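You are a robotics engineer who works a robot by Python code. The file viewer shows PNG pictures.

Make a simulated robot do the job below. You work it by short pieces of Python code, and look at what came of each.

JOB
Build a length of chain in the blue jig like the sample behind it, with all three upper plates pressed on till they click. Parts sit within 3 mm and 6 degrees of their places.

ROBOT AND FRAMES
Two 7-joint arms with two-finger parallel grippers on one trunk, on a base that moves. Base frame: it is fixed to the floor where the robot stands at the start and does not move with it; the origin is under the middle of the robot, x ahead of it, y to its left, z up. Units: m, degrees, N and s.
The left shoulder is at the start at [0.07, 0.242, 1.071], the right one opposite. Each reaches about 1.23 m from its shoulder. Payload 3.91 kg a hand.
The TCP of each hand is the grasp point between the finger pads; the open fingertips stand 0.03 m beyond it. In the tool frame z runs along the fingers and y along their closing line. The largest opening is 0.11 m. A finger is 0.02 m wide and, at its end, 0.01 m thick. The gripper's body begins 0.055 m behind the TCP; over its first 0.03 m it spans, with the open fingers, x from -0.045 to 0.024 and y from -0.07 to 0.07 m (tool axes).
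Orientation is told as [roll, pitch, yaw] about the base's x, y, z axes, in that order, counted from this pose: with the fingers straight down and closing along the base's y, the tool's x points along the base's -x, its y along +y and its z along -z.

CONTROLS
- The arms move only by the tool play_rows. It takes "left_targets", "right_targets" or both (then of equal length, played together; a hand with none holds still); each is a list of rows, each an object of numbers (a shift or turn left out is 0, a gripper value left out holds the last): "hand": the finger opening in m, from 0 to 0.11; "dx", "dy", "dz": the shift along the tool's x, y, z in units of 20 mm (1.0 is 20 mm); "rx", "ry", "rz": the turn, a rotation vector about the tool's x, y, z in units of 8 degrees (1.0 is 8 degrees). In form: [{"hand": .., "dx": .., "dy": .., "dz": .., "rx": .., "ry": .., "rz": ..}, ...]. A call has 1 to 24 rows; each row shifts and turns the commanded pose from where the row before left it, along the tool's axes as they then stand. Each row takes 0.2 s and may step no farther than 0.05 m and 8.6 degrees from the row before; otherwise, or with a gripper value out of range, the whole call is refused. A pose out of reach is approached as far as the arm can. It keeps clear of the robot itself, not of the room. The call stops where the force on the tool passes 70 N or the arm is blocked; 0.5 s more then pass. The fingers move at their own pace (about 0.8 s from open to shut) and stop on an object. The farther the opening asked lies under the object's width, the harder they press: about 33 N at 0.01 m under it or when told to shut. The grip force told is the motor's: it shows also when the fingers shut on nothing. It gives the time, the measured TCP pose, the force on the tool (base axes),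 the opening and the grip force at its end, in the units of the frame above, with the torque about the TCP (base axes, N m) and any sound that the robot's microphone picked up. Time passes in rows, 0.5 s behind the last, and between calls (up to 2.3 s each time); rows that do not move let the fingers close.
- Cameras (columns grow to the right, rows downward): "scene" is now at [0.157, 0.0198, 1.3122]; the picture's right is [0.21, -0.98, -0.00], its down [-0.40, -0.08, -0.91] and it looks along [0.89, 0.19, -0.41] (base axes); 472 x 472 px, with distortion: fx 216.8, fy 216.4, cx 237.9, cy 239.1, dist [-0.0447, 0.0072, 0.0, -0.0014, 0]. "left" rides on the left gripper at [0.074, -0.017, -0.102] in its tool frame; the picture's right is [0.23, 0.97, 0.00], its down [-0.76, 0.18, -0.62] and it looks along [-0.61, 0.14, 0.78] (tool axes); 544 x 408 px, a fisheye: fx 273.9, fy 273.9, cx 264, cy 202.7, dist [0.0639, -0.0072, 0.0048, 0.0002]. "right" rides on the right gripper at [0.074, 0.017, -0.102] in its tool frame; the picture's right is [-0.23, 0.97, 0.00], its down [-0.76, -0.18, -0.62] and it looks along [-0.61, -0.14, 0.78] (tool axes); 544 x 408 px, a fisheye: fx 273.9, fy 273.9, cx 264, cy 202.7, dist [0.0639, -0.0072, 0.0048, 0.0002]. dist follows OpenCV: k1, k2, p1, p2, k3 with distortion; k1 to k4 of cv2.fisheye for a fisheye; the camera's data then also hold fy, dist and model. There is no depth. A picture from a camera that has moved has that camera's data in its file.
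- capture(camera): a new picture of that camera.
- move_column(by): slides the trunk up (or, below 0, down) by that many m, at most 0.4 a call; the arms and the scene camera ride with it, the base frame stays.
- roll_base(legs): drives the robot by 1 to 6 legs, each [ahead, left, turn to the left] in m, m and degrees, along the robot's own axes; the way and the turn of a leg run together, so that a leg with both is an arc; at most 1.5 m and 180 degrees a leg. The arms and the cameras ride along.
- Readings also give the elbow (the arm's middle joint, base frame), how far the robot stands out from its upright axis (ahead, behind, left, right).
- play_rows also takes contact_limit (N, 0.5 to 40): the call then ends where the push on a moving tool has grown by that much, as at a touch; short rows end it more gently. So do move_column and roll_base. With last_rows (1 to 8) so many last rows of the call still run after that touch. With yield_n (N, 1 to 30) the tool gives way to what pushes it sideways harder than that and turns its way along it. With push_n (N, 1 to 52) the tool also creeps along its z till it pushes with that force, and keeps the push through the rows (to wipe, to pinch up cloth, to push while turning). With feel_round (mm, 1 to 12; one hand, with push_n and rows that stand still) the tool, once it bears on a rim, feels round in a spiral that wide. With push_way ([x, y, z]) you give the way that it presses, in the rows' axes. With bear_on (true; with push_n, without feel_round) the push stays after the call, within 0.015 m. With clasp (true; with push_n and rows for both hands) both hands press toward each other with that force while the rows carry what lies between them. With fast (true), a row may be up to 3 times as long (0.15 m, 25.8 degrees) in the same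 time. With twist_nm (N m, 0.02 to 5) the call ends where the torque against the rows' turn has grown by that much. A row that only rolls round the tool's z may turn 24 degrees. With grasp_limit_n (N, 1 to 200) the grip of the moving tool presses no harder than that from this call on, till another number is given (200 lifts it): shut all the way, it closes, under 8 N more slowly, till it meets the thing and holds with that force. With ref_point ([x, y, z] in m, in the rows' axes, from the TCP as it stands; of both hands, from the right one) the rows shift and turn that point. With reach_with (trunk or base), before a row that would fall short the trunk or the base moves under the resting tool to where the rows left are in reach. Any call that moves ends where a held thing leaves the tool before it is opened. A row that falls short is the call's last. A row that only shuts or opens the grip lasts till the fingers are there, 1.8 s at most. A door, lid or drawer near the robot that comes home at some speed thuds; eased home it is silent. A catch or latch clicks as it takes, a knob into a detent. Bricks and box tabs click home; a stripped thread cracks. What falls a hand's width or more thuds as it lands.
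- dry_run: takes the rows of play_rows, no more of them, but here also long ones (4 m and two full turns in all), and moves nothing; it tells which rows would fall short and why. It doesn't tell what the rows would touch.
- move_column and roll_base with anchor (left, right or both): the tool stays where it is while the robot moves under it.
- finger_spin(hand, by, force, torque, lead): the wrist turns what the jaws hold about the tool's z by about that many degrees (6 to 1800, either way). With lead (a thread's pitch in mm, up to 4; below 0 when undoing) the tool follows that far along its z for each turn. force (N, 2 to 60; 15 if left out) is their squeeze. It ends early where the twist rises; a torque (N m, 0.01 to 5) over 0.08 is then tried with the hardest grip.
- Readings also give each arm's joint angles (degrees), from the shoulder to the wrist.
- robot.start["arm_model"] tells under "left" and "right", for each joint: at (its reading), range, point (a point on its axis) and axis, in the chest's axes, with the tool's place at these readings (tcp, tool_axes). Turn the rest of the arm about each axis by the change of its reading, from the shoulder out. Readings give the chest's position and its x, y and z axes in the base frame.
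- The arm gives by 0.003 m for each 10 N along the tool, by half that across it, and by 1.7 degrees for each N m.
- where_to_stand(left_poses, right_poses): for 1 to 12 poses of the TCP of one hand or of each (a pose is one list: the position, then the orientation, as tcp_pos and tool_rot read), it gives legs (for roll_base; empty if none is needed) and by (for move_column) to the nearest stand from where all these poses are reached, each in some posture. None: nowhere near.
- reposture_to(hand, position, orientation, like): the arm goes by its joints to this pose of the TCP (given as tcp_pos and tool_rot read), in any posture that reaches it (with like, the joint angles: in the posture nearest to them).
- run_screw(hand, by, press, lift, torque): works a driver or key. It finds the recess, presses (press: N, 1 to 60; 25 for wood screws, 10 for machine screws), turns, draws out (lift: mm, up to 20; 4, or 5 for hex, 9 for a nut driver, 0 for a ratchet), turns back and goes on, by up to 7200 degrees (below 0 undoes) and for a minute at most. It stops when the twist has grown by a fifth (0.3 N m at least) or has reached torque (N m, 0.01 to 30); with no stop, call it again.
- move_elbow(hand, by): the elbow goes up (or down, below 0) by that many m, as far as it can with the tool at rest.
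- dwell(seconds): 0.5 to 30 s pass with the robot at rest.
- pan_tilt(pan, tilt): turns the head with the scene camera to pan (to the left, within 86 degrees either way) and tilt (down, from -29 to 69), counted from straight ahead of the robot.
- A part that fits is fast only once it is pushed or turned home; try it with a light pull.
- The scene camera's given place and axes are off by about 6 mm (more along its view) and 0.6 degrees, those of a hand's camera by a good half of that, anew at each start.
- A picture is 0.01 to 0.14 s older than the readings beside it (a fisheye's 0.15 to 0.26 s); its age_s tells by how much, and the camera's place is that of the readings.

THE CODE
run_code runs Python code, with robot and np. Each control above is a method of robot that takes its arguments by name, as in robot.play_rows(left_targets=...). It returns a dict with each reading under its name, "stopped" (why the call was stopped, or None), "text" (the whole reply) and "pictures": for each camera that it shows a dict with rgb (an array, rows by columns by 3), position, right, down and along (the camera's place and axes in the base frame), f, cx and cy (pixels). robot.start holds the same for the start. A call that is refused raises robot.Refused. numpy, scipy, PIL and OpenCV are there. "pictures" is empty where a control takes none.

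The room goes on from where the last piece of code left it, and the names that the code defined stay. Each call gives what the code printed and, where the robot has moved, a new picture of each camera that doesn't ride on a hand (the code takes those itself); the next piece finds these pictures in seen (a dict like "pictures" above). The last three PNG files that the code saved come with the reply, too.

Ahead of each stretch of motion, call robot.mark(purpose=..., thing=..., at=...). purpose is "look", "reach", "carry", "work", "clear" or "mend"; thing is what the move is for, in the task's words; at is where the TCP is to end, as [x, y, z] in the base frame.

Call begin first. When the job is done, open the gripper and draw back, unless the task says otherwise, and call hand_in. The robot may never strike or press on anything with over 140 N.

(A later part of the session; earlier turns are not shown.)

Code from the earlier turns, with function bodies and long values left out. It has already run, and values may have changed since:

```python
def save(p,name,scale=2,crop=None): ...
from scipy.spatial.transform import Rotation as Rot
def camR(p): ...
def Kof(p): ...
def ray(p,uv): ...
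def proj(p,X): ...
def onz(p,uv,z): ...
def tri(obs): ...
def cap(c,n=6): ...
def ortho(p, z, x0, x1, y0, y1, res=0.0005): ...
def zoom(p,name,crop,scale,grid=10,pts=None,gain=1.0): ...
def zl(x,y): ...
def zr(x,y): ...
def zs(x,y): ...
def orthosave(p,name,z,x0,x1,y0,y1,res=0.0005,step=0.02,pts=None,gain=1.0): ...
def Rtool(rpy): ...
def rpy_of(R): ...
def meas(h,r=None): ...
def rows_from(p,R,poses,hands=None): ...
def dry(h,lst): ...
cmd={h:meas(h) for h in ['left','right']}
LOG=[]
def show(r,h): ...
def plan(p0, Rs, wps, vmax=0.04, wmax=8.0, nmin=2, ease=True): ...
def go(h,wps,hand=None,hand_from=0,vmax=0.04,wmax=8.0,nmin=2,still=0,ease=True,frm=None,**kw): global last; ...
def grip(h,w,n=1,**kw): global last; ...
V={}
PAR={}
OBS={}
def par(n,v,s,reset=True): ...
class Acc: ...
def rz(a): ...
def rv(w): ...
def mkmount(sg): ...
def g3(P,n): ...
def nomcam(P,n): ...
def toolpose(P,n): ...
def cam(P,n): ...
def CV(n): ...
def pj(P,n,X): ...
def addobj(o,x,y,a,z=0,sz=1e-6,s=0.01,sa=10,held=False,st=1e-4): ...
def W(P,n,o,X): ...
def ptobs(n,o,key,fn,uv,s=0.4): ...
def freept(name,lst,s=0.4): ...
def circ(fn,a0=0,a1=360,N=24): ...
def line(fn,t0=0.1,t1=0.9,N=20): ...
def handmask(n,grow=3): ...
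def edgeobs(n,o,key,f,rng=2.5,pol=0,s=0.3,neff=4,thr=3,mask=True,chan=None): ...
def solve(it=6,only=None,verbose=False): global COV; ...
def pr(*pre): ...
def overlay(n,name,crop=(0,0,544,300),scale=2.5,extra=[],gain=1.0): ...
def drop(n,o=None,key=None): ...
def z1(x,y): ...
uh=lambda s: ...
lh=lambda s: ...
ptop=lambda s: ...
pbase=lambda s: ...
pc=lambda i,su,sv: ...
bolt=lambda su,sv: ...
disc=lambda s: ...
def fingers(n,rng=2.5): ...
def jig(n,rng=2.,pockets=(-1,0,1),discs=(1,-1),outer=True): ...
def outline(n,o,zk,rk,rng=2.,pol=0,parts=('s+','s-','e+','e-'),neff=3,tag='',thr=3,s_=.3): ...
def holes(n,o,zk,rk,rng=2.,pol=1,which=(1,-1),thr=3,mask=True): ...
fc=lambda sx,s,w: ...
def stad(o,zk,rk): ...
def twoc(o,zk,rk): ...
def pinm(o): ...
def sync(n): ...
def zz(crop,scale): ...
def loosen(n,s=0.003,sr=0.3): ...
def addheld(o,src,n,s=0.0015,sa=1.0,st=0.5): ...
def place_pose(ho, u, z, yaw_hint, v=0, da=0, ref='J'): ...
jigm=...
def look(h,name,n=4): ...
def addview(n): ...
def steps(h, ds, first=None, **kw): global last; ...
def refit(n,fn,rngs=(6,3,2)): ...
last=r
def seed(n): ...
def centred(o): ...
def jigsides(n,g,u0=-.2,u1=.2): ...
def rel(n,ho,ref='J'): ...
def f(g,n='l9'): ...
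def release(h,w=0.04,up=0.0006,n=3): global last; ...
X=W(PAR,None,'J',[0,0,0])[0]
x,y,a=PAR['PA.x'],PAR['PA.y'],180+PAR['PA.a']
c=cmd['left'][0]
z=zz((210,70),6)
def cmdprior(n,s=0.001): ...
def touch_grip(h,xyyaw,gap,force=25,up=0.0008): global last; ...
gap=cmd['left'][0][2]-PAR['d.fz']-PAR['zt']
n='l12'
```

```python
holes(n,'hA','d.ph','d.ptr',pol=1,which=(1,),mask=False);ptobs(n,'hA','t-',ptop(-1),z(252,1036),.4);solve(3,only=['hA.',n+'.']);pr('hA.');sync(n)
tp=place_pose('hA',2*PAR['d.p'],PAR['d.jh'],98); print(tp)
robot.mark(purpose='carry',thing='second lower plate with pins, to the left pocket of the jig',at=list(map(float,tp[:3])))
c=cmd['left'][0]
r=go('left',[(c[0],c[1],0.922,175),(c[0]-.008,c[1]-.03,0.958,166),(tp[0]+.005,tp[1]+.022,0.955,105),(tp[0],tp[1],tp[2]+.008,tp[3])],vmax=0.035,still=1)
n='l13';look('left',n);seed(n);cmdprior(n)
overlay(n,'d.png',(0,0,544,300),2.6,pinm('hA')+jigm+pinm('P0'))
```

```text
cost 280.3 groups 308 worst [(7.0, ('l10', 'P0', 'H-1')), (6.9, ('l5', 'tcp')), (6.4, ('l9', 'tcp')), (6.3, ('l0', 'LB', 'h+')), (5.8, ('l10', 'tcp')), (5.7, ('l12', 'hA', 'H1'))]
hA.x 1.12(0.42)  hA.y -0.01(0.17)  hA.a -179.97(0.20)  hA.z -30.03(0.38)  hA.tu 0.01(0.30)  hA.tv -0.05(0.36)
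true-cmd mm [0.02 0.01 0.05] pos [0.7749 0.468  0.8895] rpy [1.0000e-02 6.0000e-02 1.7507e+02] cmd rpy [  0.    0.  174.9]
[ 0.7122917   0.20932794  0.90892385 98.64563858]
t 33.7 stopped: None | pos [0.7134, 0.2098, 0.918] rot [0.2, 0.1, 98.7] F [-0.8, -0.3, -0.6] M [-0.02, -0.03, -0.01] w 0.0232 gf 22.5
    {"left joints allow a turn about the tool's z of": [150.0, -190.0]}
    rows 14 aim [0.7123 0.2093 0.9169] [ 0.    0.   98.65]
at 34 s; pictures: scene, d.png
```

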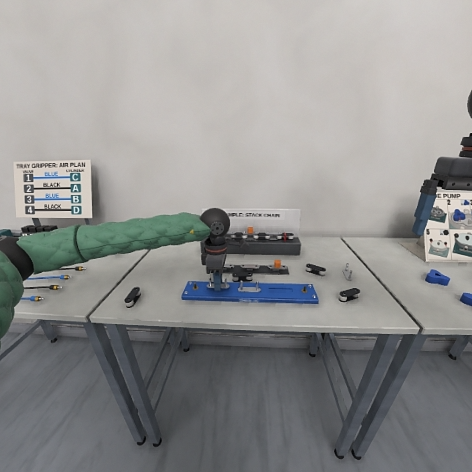

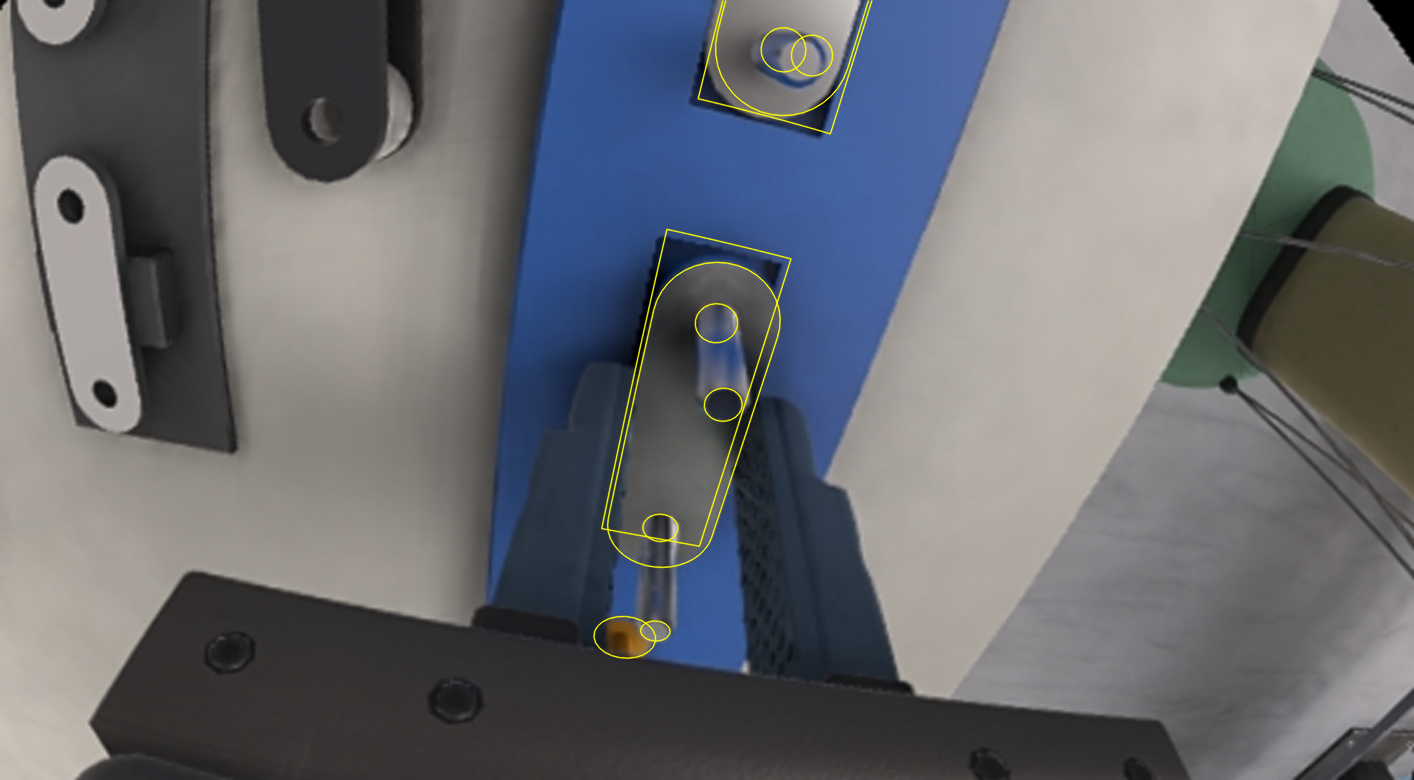

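```python
def fA(g,n):
    jig(n,g,pockets=(0,1),discs=())
    for k in('p1v','p1u+','p0v'): drop(n,'J',k)
    for o in('U1','U2'): holes(n,o,'d.uh','d.uhr',rng=g);outline(n,o,'d.uh','d.R',pol=-1,rng=g)
    outline(n,'LB','d.lh','d.lR',pol=1,rng=g,parts=('s-','e+'));jigsides(n,g,0,.13)
refit(n,lambda g:fA(g,n),(5,3,2));solve();fA(2,n);solve(3)
pr(n+'.','J.','hA.');sync(n);rel(n,'hA')
overlay(n,'d.png',(0,0,420,260),3.3,pinm('hA')+jigm+pinm('P0'))
```

```text
cost 326.7 groups 322 worst [(8.8, ('l13', 'LB', 'e+')), (7.5, ('l13', 'U1', 'H-1')), (7.1, ('l13', 'tcp')), (7.0, ('l10', 'P0', 'H-1')), (6.9, ('l5', 'tcp')), (6.4, ('l9', 'tcp'))]
cost 317.3 groups 323 worst [(7.4, ('l13', 'LB', 'e+')), (7.2, ('l13', 'tcp')), (7.0, ('l10', 'P0', 'H-1')), (6.9, ('l5', 'tcp')), (6.4, ('l9', 'tcp')), (6.3, ('l0', 'LB', 'h+'))]
cost 315.9 groups 323 worst [(7.3, ('l13', 'tcp')), (7.0, ('l10', 'P0', 'H-1')), (6.9, ('l5', 'tcp')), (6.4, ('l9', 'tcp')), (6.3, ('l0', 'LB', 'h+')), (5.8, ('l10', 'tcp'))]
cost 374.9 groups 323 worst [(7.6, ('l5', 'tcp')), (6.9, ('l10', 'P0', 'H-1')), (5.8, ('l9', 'tcp')), (5.7, ('l13', 'tcp')), (5.7, ('l0', 'LB', 'h+')), (5.6, ('l13', 'LB', 'e+'))]
cost 374.8 groups 323 worst [(7.6, ('l5', 'tcp')), (6.9, ('l10', 'P0', 'H-1')), (5.8, ('l9', 'tcp')), (5.7, ('l13', 'tcp')), (5.7, ('l0', 'LB', 'h+')), (5.6, ('l13', 'LB', 'e+'))]
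l13.tx 0.83(0.30)  l13.rx 0.03(0.06)  l13.ty -1.68(0.29)  l13.ry 0.01(0.06)  l13.tz -0.95(0.28)  l13.rz -0.00(0.05)
J.x 727.63(0.28)  J.y 110.29(0.29)  J.a 98.60(0.08)  J.z -0.00(0.00)
hA.x 1.04(0.47)  hA.y -0.01(0.17)  hA.a -180.00(0.20)  hA.z -29.91(1.01)  hA.tu -0.03(0.31)  hA.tv -0.07(0.36)
true-cmd mm [-0.89 -1.35  0.3 ] pos [0.7114 0.208  0.9172] rpy [ 0.16  0.14 98.69] cmd rpy [ 0.    0.   98.65]
hA in J mm [[99.99, 1.51, 27.57], [74.6, 1.47, 27.66], [125.38, 1.55, 27.47]]
at 34 s; pictures: d.png
```

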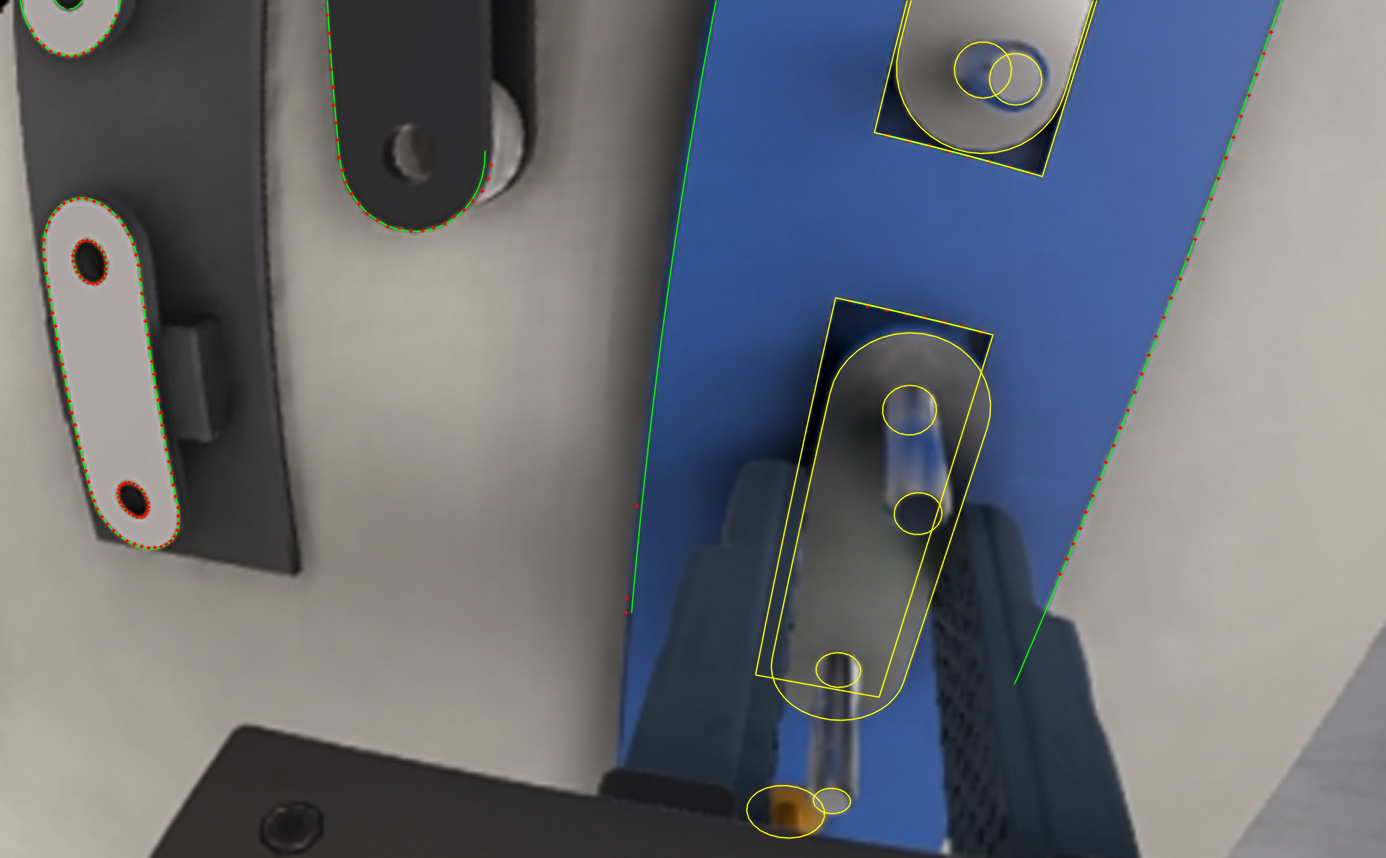

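```python
tp=place_pose('hA',2*PAR['d.p'],PAR['d.jh'],98)
r=steps('left',[.002,.002,.0015]+[.001]*6,first=(tp[0],tp[1],tp[3]),contact_limit=3)
def touched(h,z): cmd[h]=(np.r_[cmd[h][0][:2],z],cmd[h][1])
touched('left',PAR['zt']+PAR['d.jh']+PAR['d.fz'])
n='l14';look('left',n);seed(n)
refit(n,lambda g:fA(g,n),(4,2,2));sync(n);rel(n,'hA')
overlay(n,'d.png',(0,0,420,260),3.3,pinm('hA')+jigm)
```

```text
t 36.0 stopped: stopped in row 9 (left hand): the force on the tool changed by as much as was asked; the commanded pose now lies on the row's line, as far along as the tool got | pos [0.7133, 0.2105, 0.9093] rot [0.1, 0.1, 98.7] F [0.6, -1.6, 0.8] M [0.01, -0.01, -0.01] w 0.0232 gf 22.3
    {"left joints allow a turn about the tool's z of": [150.0, -190.0], 'stopped in row 9 (left hand)': "the force on the tool changed by as much as was asked; the commanded pose now lies on the row's line, as far along as the tool got"}
   aim [0.7126 0.2097 0.9057]
cost 338.1 groups 336 worst [(10.6, ('l14', 'U1', 'H-1')), (8.3, ('l14', 'U1', 'H1')), (7.6, ('l5', 'tcp')), (6.9, ('l10', 'P0', 'H-1')), (6.2, ('l14', 'LB', 'e+')), (5.8, ('l9', 'tcp'))]
cost 312.4 groups 336 worst [(7.6, ('l5', 'tcp')), (6.9, ('l10', 'P0', 'H-1')), (5.8, ('l9', 'tcp')), (5.7, ('l13', 'tcp')), (5.7, ('l0', 'LB', 'h+')), (5.6, ('l13', 'LB', 'e+'))]
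cost 312.4 groups 336 worst [(7.6, ('l5', 'tcp')), (6.9, ('l10', 'P0', 'H-1')), (5.8, ('l9', 'tcp')), (5.7, ('l13', 'tcp')), (5.7, ('l0', 'LB', 'h+')), (5.6, ('l13', 'LB', 'e+'))]
true-cmd mm [0.59 1.94 0.14] pos [0.7132 0.2116 0.9091] rpy [ 0.11  0.1  98.67] cmd rpy [ 0.   0.  98.6]
hA in J mm [[103.33, -0.81, 19.42], [77.94, -0.85, 19.5], [128.72, -0.78, 19.34]]
at 36 s; pictures: scene, d.png
```

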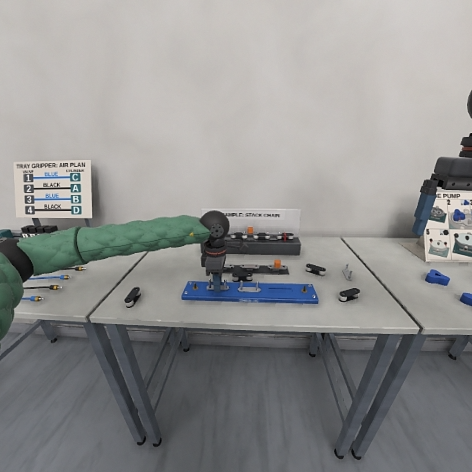

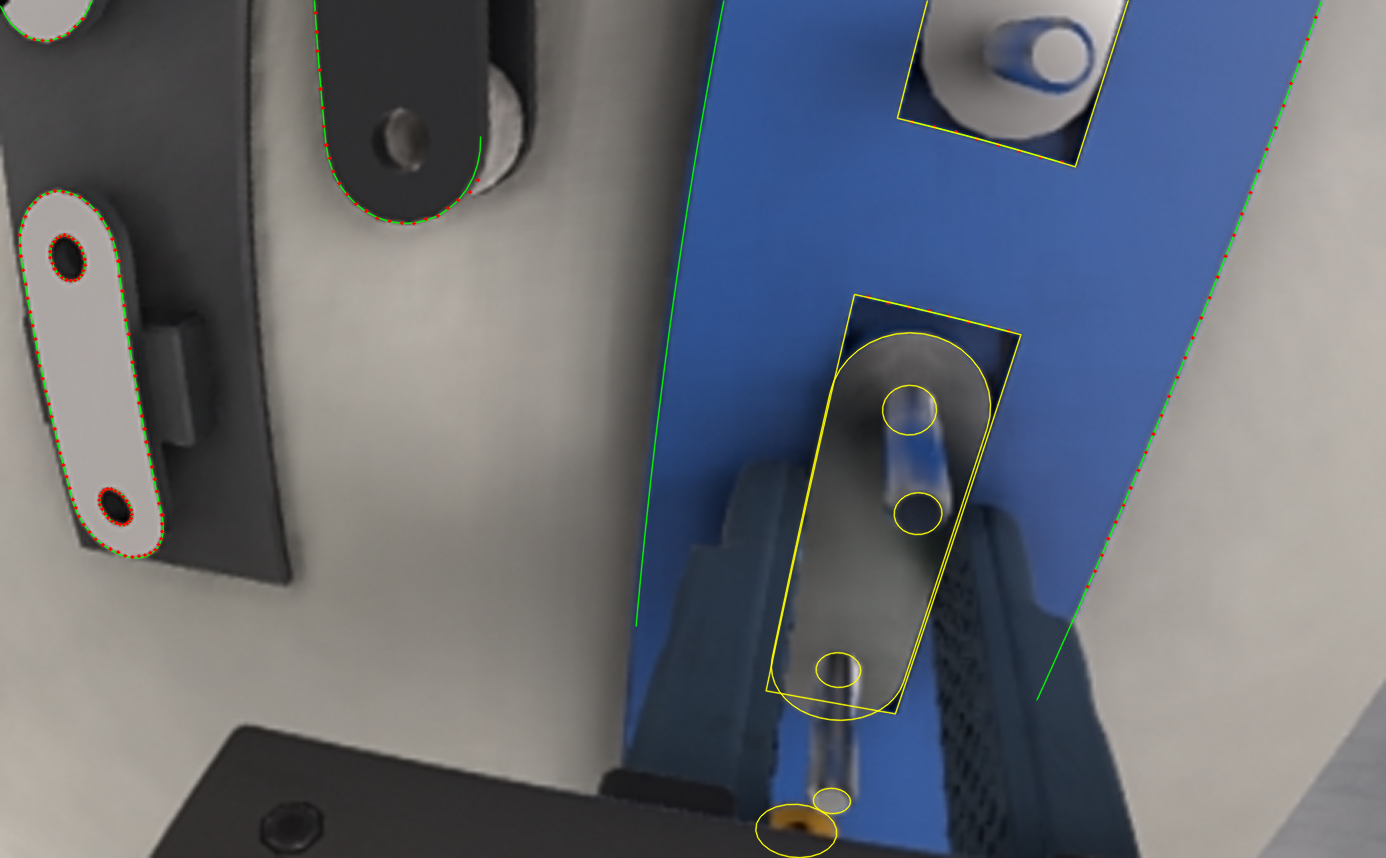

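```python
tp=place_pose('hA',2*PAR['d.p'],PAR['d.jh'],98)
r=steps('left',[-.0005,0,0],first=(tp[0],tp[1],tp[3]))
n='l15';look('left',n);seed(n)
refit(n,lambda g:fA(g,n),(4,2,2));sync(n);rel(n,'hA')
overlay(n,'d.png',(0,0,420,260),3.3,pinm('hA')+jigm)
```

```text
t 36.6 stopped: None | pos [0.713, 0.2078, 0.9099] rot [0.2, 0.1, 98.7] F [-0.2, 0.2, -0.3] M [0.01, 0.0, 0.01] w 0.0232 gf 22.1
    {'left_mean force': [0.01, -0.18, -0.79], 'right_mean force': [0.02, -0.2, -0.09], "left joints allow a turn about the tool's z of": [150.0, -190.0]}
   aim [0.7126 0.2097 0.9096]
cost 333.0 groups 349 worst [(8.3, ('l15', 'LB', 'e+')), (7.6, ('l5', 'tcp')), (6.9, ('l10', 'P0', 'H-1')), (5.8, ('l9', 'tcp')), (5.7, ('l13', 'tcp')), (5.7, ('l0', 'LB', 'h+'))]
cost 326.2 groups 349 worst [(7.6, ('l5', 'tcp')), (6.9, ('l10', 'P0', 'H-1')), (5.8, ('l9', 'tcp')), (5.7, ('l13', 'tcp')), (5.7, ('l0', 'LB', 'h+')), (5.6, ('l13', 'LB', 'e+'))]
cost 326.0 groups 349 worst [(7.6, ('l5', 'tcp')), (6.9, ('l10', 'P0', 'H-1')), (5.8, ('l9', 'tcp')), (5.7, ('l13', 'tcp')), (5.7, ('l0', 'LB', 'h+')), (5.6, ('l13', 'LB', 'e+'))]
true-cmd mm [ 0.08 -0.56 -0.33] pos [0.7127 0.2091 0.9092] rpy [ 0.16  0.14 98.67] cmd rpy [ 0.   0.  98.6]
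hA in J mm [[100.92, 0.09, 19.59], [75.53, 0.06, 19.68], [126.31, 0.13, 19.5]]
at 37 s; pictures: scene, d.png
```

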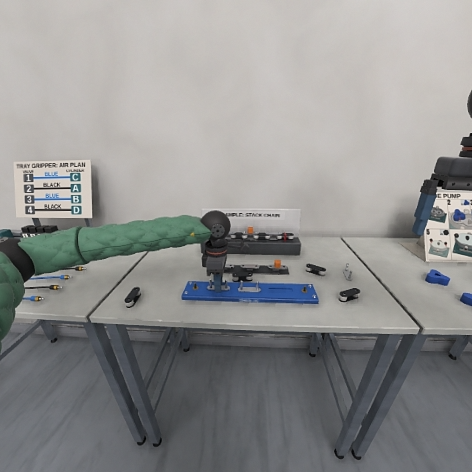

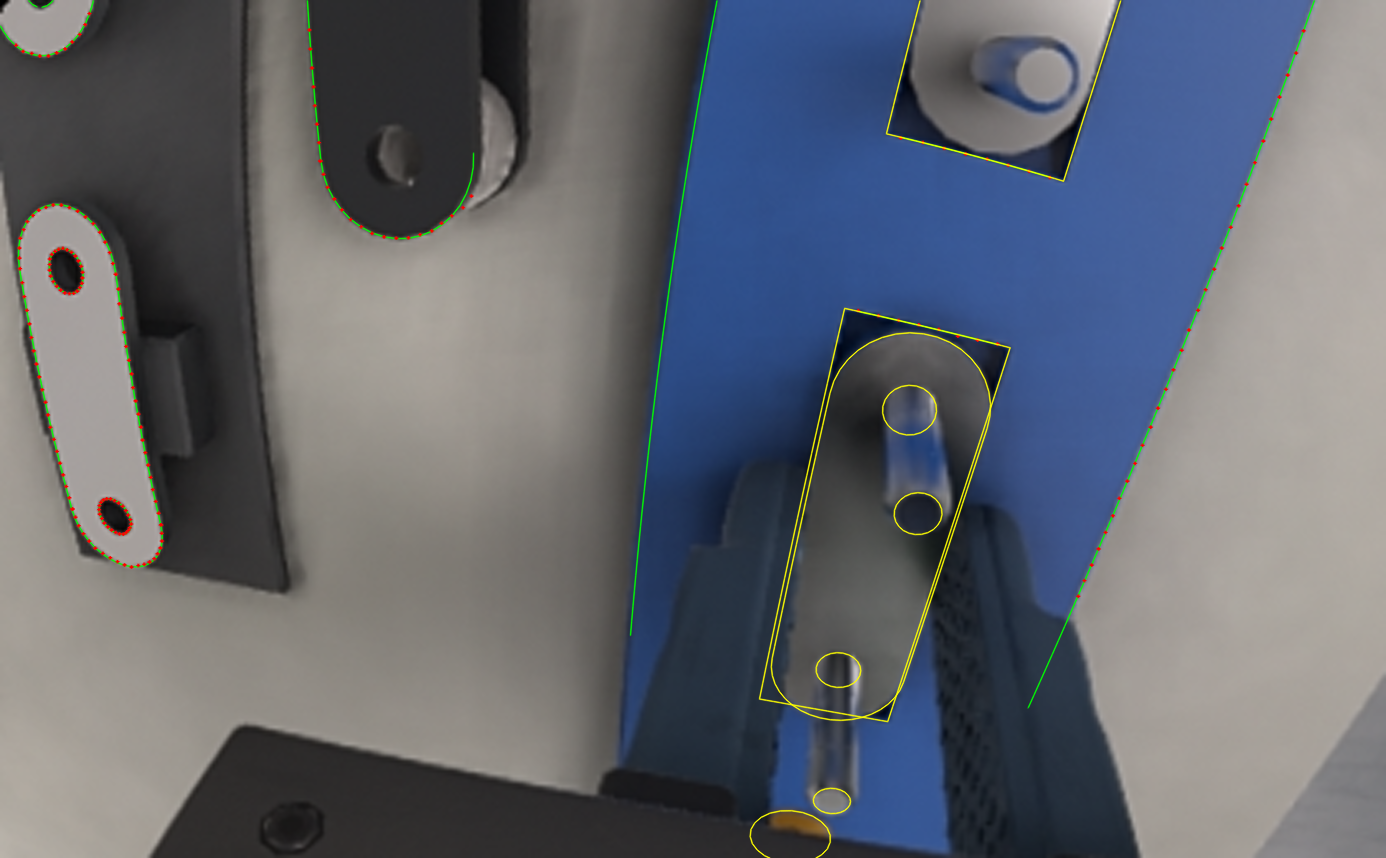

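```python
c=cmd['left'][0]+rz(PAR['J.a'])@[0.00045,0,0]
r=steps('left',[.0003,0],first=(c[0],c[1],tp[3]))
n='l16';look('left',n);seed(n)
refit(n,lambda g:fA(g,n),(3,2));sync(n);Y=rel(n,'hA')
if abs(Y[0,0]-2*PAR['d.p'])<.0004 and abs(Y[0,1])<.00035:
    robot.mark(purpose='clear',thing='second lower plate with pins',at=list(map(float,cmd['left'][0]+[0,0,.05])))
    release('left',n=2,up=.0003)
    n='l17';look('left',n);seed(n);refit(n,lambda g:fA(g,n),(3,2));sync(n)
X=W(PAR,None,'J',[2*PAR['d.p'],0,0])[0]
addobj('P1',X[0],X[1],PAR['J.a'],PAR['P0.z'],0.003,s=.002,sa=2)
overlay(n,'c.png',(220,70,330,255),6,pinm('P1'),gain=1.6)
```

```text
t 37.1 stopped: None | pos [0.7147, 0.2083, 0.9091] rot [0.2, 0.1, 98.7] F [-0.2, -0.1, -0.9] M [0.02, 0.0, 0.03] w 0.0232 gf 22.4
    {"left joints allow a turn about the tool's z of": [150.0, -190.0]}
   aim [0.7126 0.2096 0.9089]
cost 341.2 groups 362 worst [(7.6, ('l5', 'tcp')), (6.9, ('l10', 'P0', 'H-1')), (5.8, ('l9', 'tcp')), (5.7, ('l13', 'tcp')), (5.7, ('l0', 'LB', 'h+')), (5.6, ('l13', 'LB', 'e+'))]
cost 340.7 groups 362 worst [(7.6, ('l5', 'tcp')), (6.9, ('l10', 'P0', 'H-1')), (5.8, ('l9', 'tcp')), (5.7, ('l13', 'tcp')), (5.7, ('l0', 'LB', 'h+')), (5.6, ('l13', 'LB', 'e+'))]
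true-cmd mm [ 0.44 -0.23  0.26] pos [0.713  0.2093 0.9092] rpy [ 0.13  0.11 98.65] cmd rpy [ 0.   0.  98.6]
hA in J mm [[101.1, -0.33, 19.55], [75.71, -0.35, 19.63], [126.49, -0.3, 19.47]]
at 37 s; pictures: scene, c.png
```

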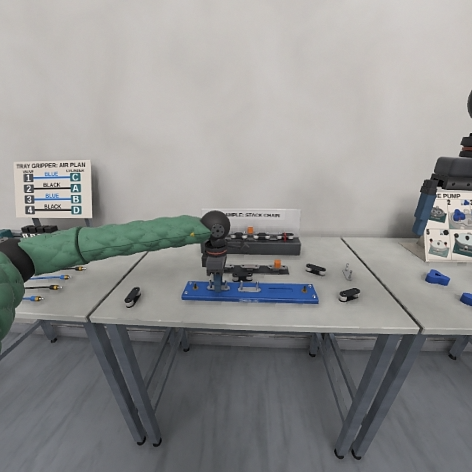

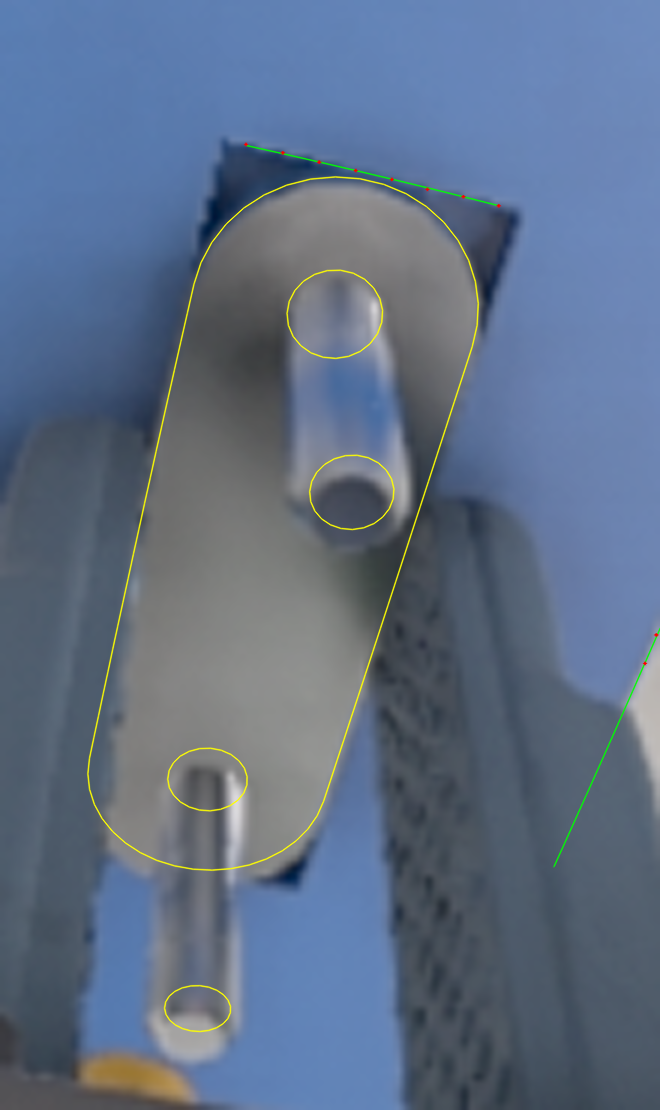

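```python
robot.mark(purpose='clear',thing='second lower plate with pins',at=list(map(float,cmd['left'][0]+[0,0,.05])))
p,R=cmd['left'];q=p+rz(PAR['J.a'])@[0.0002,0.0001,0.0002]
r=robot.play_rows(left_targets=rows_from(p,R,[(q,R)]*3,[None,.04,.04]));last=r;show(r,'left');cmd['left']=(q,R)
n='l17';look('left',n);seed(n);refit(n,lambda g:fA(g,n),(3,2));sync(n)
overlay(n,'c.png',(220,70,330,255),6,pinm('P1'),gain=1.6)
```

```text
t 38.4 stopped: None | pos [0.7144, 0.2086, 0.9091] rot [0.2, 0.1, 98.7] F [-0.9, -0.4, 2.1] M [-0.02, -0.04, -0.01] w 0.0402 gf 0.2
    {'left_mean force': [-0.68, -0.58, 1.09], 'right_mean force': [0.3, 0.11, 0.03], "left joints allow a turn about the tool's z of": [150.0, -190.0]}
cost 364.3 groups 376 worst [(7.6, ('l5', 'tcp')), (7.4, ('l17', 'LB', 'e+')), (6.9, ('l10', 'P0', 'H-1')), (5.8, ('l9', 'tcp')), (5.7, ('l13', 'tcp')), (5.7, ('l0', 'LB', 'h+'))]
cost 360.6 groups 376 worst [(7.6, ('l5', 'tcp')), (6.9, ('l10', 'P0', 'H-1')), (5.8, ('l9', 'tcp')), (5.7, ('l13', 'tcp')), (5.7, ('l0', 'LB', 'h+')), (5.6, ('l13', 'LB', 'e+'))]
true-cmd mm [ 0.05  0.22 -0.31] pos [0.713  0.2097 0.9091] rpy [1.400e-01 8.000e-02 9.863e+01] cmd rpy [ 0.   0.  98.6]
at 38 s; pictures: scene, c.png
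```

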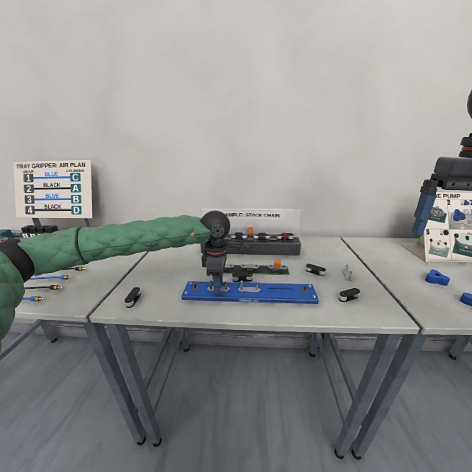

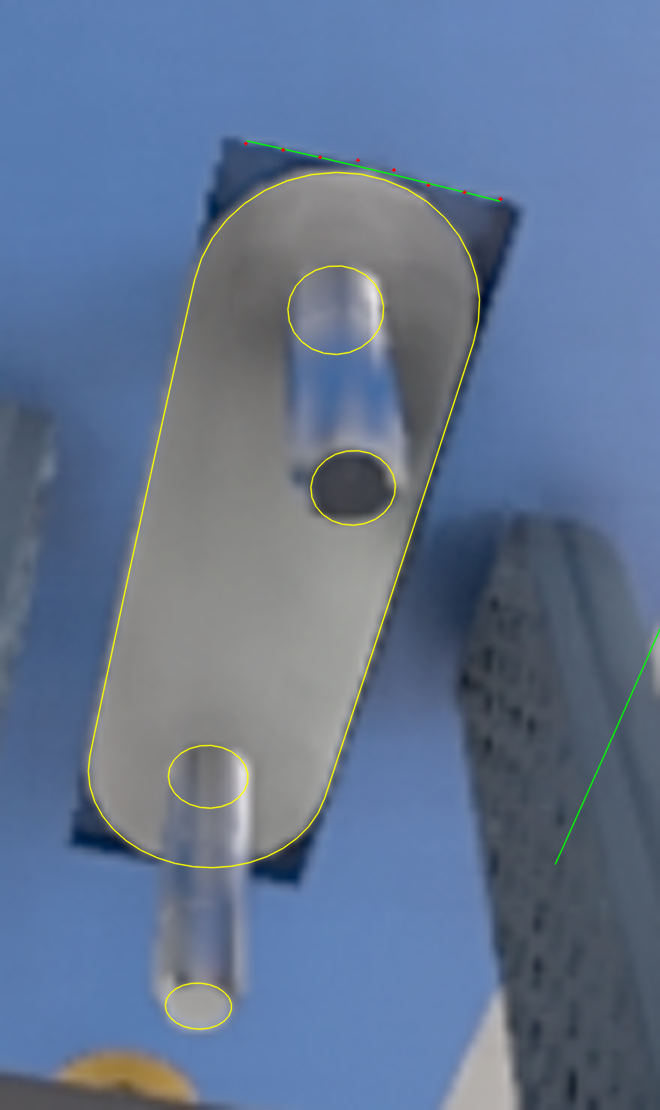

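```python
z=zz((220,70),6)
holes(n,'P1','d.ph','d.ptr',pol=1,which=(-1,),mask=False);ptobs(n,'P1','t+',ptop(1),z(200,1006),.5);outline(n,'P1','d.t','d.R',pol=-1,parts=('s+',),rng=1.2)
OBS[('P1z',)]=lambda P:np.array([(P['P1.z']-P['P0.z'])/.0001])
for m in('l14','l15','l16','l17'): holes(m,'P0','d.ph','d.ptr',pol=-1,which=(1,),rng=1.5,thr=8)
for m in('l13','l14','l15','l16','l17'): drop(m,'LB','e+');drop(m,'J','side-1')
for k,fn,xy in[('c+-',pc(1,1,-1),(69,843)),('c++',pc(1,1,1),(301,886))]: ptobs(n,'J',k,fn,z(*xy),.6)
ptobs('l0','LA','h-',lh(-1),(442.7,80.7),.7);ptobs('l0','LA','h+',lh(1),(433.8,115.3),.7)
solve(4);pr('LA.','P0.','P1.','J.');sync(n)
x,y,a=PAR['LA.x'],PAR['LA.y'],PAR['LA.a']
robot.mark(purpose='reach',thing='first roller link',at=[x,y,0.891])
c=cmd['left'][0]
r=go('left',[(c[0],c[1],0.945,98.6),(c[0]-.012,c[1]+.03,0.968,91),(x+.01,y-.03,0.96,a+7),(x,y,0.922,a)],hand=0.044,vmax=0.035,still=2)
n='l18';look('left',n);seed(n);cmdprior(n)
def linkm(o): return stad(o,'d.lh','d.lR')+twoc(o,'d.lh','d.lhr')+stad(o,'d.zero','d.lR')
overlay(n,'d.png',(0,0,544,300),2.6,linkm('LA')+jigm)
zoom(V[n],'c.png',(210,60,330,245),6,gain=1.8)
```

```text
cost 424.8 groups 381 worst [(7.3, ('l5', 'tcp')), (6.8, ('l10', 'P0', 'H-1')), (6.4, ('l0', 'LB', 'h+')), (5.8, ('l13', 'tcp')), (5.6, ('l9', 'tcp')), (5.6, ('l0', 'J', 'p-1v+'))]
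LA.x 625.34(0.80)  LA.y 467.54(0.99)  LA.a 14.11(1.79)  LA.z -0.00(0.00)
P0.x 727.79(0.26)  P0.y 110.00(0.27)  P0.a 98.86(0.16)  P0.z 16.25(0.37)
P1.x 712.73(0.25)  P1.y 210.38(0.29)  P1.a 98.93(0.23)  P1.z 16.24(0.38)
J.x 727.65(0.25)  J.y 110.20(0.27)  J.a 98.63(0.07)  J.z -0.00(0.00)
true-cmd mm [ 0.08 -0.12  0.14] pos [0.713  0.2096 0.9092] rpy [1.700e-01 6.000e-02 9.862e+01] cmd rpy [ 0.   0.  98.6]
t 42.5 stopped: None | pos [0.6256, 0.4692, 0.9225] rot [0.3, 0.1, 13.8] F [-0.2, 0.2, 0.2] M [-0.03, -0.01, 0.06] w 0.0443 gf 0.1
    {'left_mean force': [-0.2, -0.12, -0.32], 'right_mean force': [0.08, -0.05, -0.12], "left joints allow a turn about the tool's z of": [40.0, -290.0]}
    rows 16 aim [0.6253 0.4675 0.922 ] [ 0.    0.   14.11]
at 42 s; pictures: scene, d.png, c.png
```

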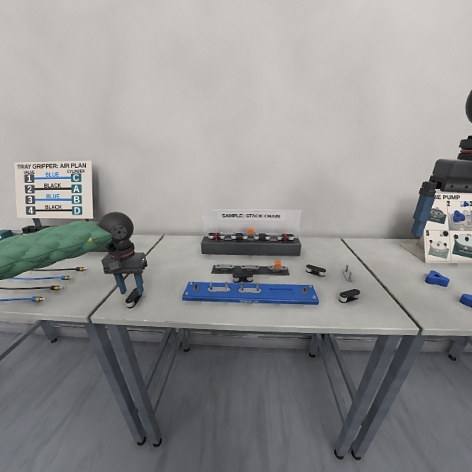

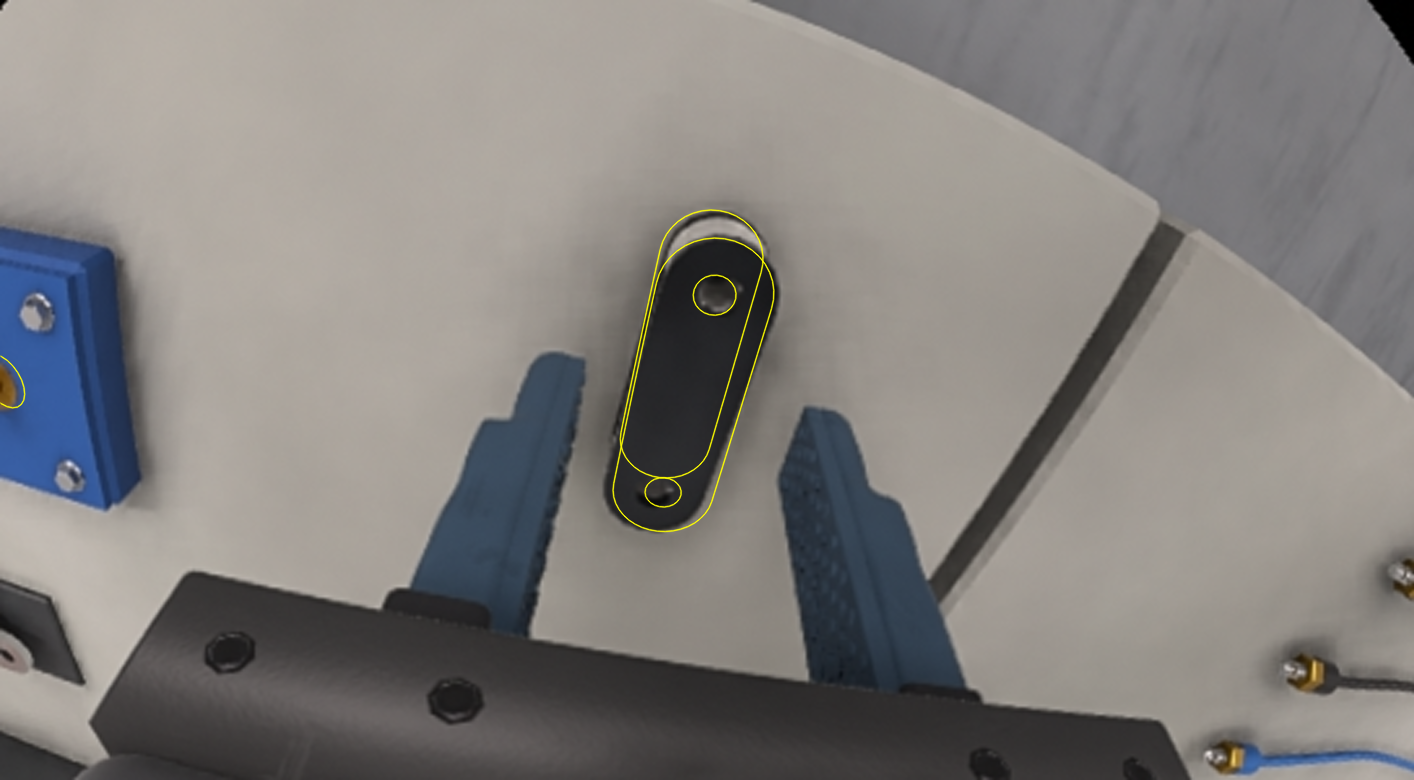

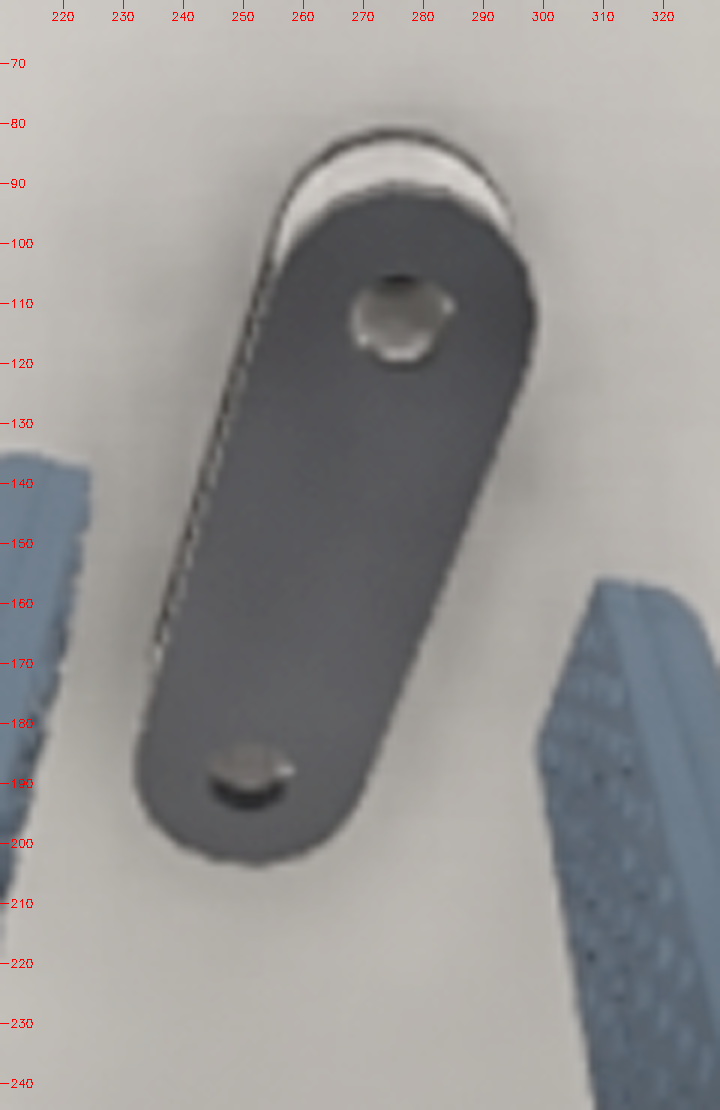

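```python
def linkobs(n,o,g,sides=True):
    c=(cam(PAR,n)[0]-W(PAR,n,o,[0,0,0])[0]);u=W(PAR,n,o,[1,0,0])[0]-W(PAR,n,o,[0,0,0])[0];v=W(PAR,n,o,[0,1,0])[0]-W(PAR,n,o,[0,0,0])[0]
    parts=['e+','e-']
    if sides: parts.append('s+' if c@v<0 else 's-')
    outline(n,o,'d.lh','d.lR',pol=1,rng=g,parts=[q for q in parts if q!=('e+' if c@u>0 else 'e-')],thr=6)
    s=1 if c@u>0 else -1
    edgeobs(n,o,'bot',circ(lambda P:(s*P['d.p']/2,0,0,P['d.lR']),90-90*s-55,90-90*s+55,14),min(g,2.5),pol=1,neff=2,thr=6,s=.4)
def sync(n,gain=1.0,rg=0.0):
    h=V[n]['hand']; t,R=toolpose(PAR,n); print('true-cmd mm',np.round((t-cmd[h][0])*1000,2),'pos',np.round(t,4),'rpy',np.round(rpy_of(R),2).tolist(),'cmd rpy',np.round(rpy_of(cmd[h][1]),2).tolist())
    dR=Rot.from_rotvec(rg*Rot.from_matrix(R@cmd[h][1].T).as_rotvec()).as_matrix()
    cmd[h]=(cmd[h][0]+gain*(t-cmd[h][0]),dR@cmd[h][1])
import io,contextlib
def qsolve(*a,**k):
    with contextlib.redirect_stdout(io.StringIO()): solve(*a,**k)
def refit(n,fn,rngs=(6,3,2),also=[]):
    for g in rngs: fn(g); qsolve(3,only=[n+'.']+also)
    print(n,'worst',[(round(float(a),1),k[1:]) for a,k in sorted([((f_(PAR)**2).sum(),k) for k,f_ in OBS.items() if k[0]==n],key=lambda a:-a[0])[:4]])
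z=zz((0,0),2.6)
freept('matNL',[(n,z(49,597))],1.);freept('matFL',[(n,z(81,684))],1.)
refit(n,lambda g:linkobs(n,'LA',g),(4,2,2),['LA.']);pr('LA.');sync(n,.6,.6)
overlay(n,'c.png',(210,60,330,245),6,linkm('LA'),gain=1.8)
x,y,a=PAR['LA.x'],PAR['LA.y'],PAR['LA.a']
def down_grip(h,pose,force=25,vmax=0.012,pre=0.036):
    global last
    p,R=cmd[h];poses=plan(p,R,[(np.array(pose[:3]),Rtool([0,0,pose[3]]))],vmax);poses.append(poses[-1])
    rows=rows_from(p,R,poses,[pre]*len(poses))+[{'hand':0.0}]
    r=robot.play_rows(**{h+'_targets':rows},grasp_limit_n=force);last=r;show(r,h);LOG.append({k:v for k,v in r.items() if k!='pictures'});cmd[h]=poses[-1]
down_grip('left',(x,y,PAR['zt']+PAR['d.fz']+.0013,a))
n='l19';look('left',n);seed(n);cmdprior(n)
addheld('hLA','LA',n);centred('hLA')
overlay(n,'d.png',(0,0,544,300),2.6,linkm('hLA')+jigm,gain=1.5)
```

```text
l18 worst [(2.4, ('world', 'matFL')), (2.2, ('tcp',)), (1.9, ('cmd',)), (0.9, ('world', 'matNL'))]
LA.x 625.25(0.44)  LA.y 468.18(0.45)  LA.a 10.26(0.27)  LA.z 0.00(0.00)
true-cmd mm [-0.13  1.17 -0.69] pos [0.6252 0.4687 0.9213] rpy [0.21, 0.13, 13.86] cmd rpy [0.0, 0.0, 14.11]
t 44.3 stopped: None | pos [0.6264, 0.4673, 0.8909] rot [-0.2, 0.0, 10.6] F [0.1, -0.1, 2.0] M [0.01, 0.06, -0.01] w 0.0238 gf 22.7
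    {'left_mean force': [-0.18, -0.2, 0.32], 'right_mean force': [-0.14, -0.04, -0.37], "left joints allow a turn about the tool's z of": [40.0, -300.0]}
at 44 s; pictures: scene, c.png, d.png
```

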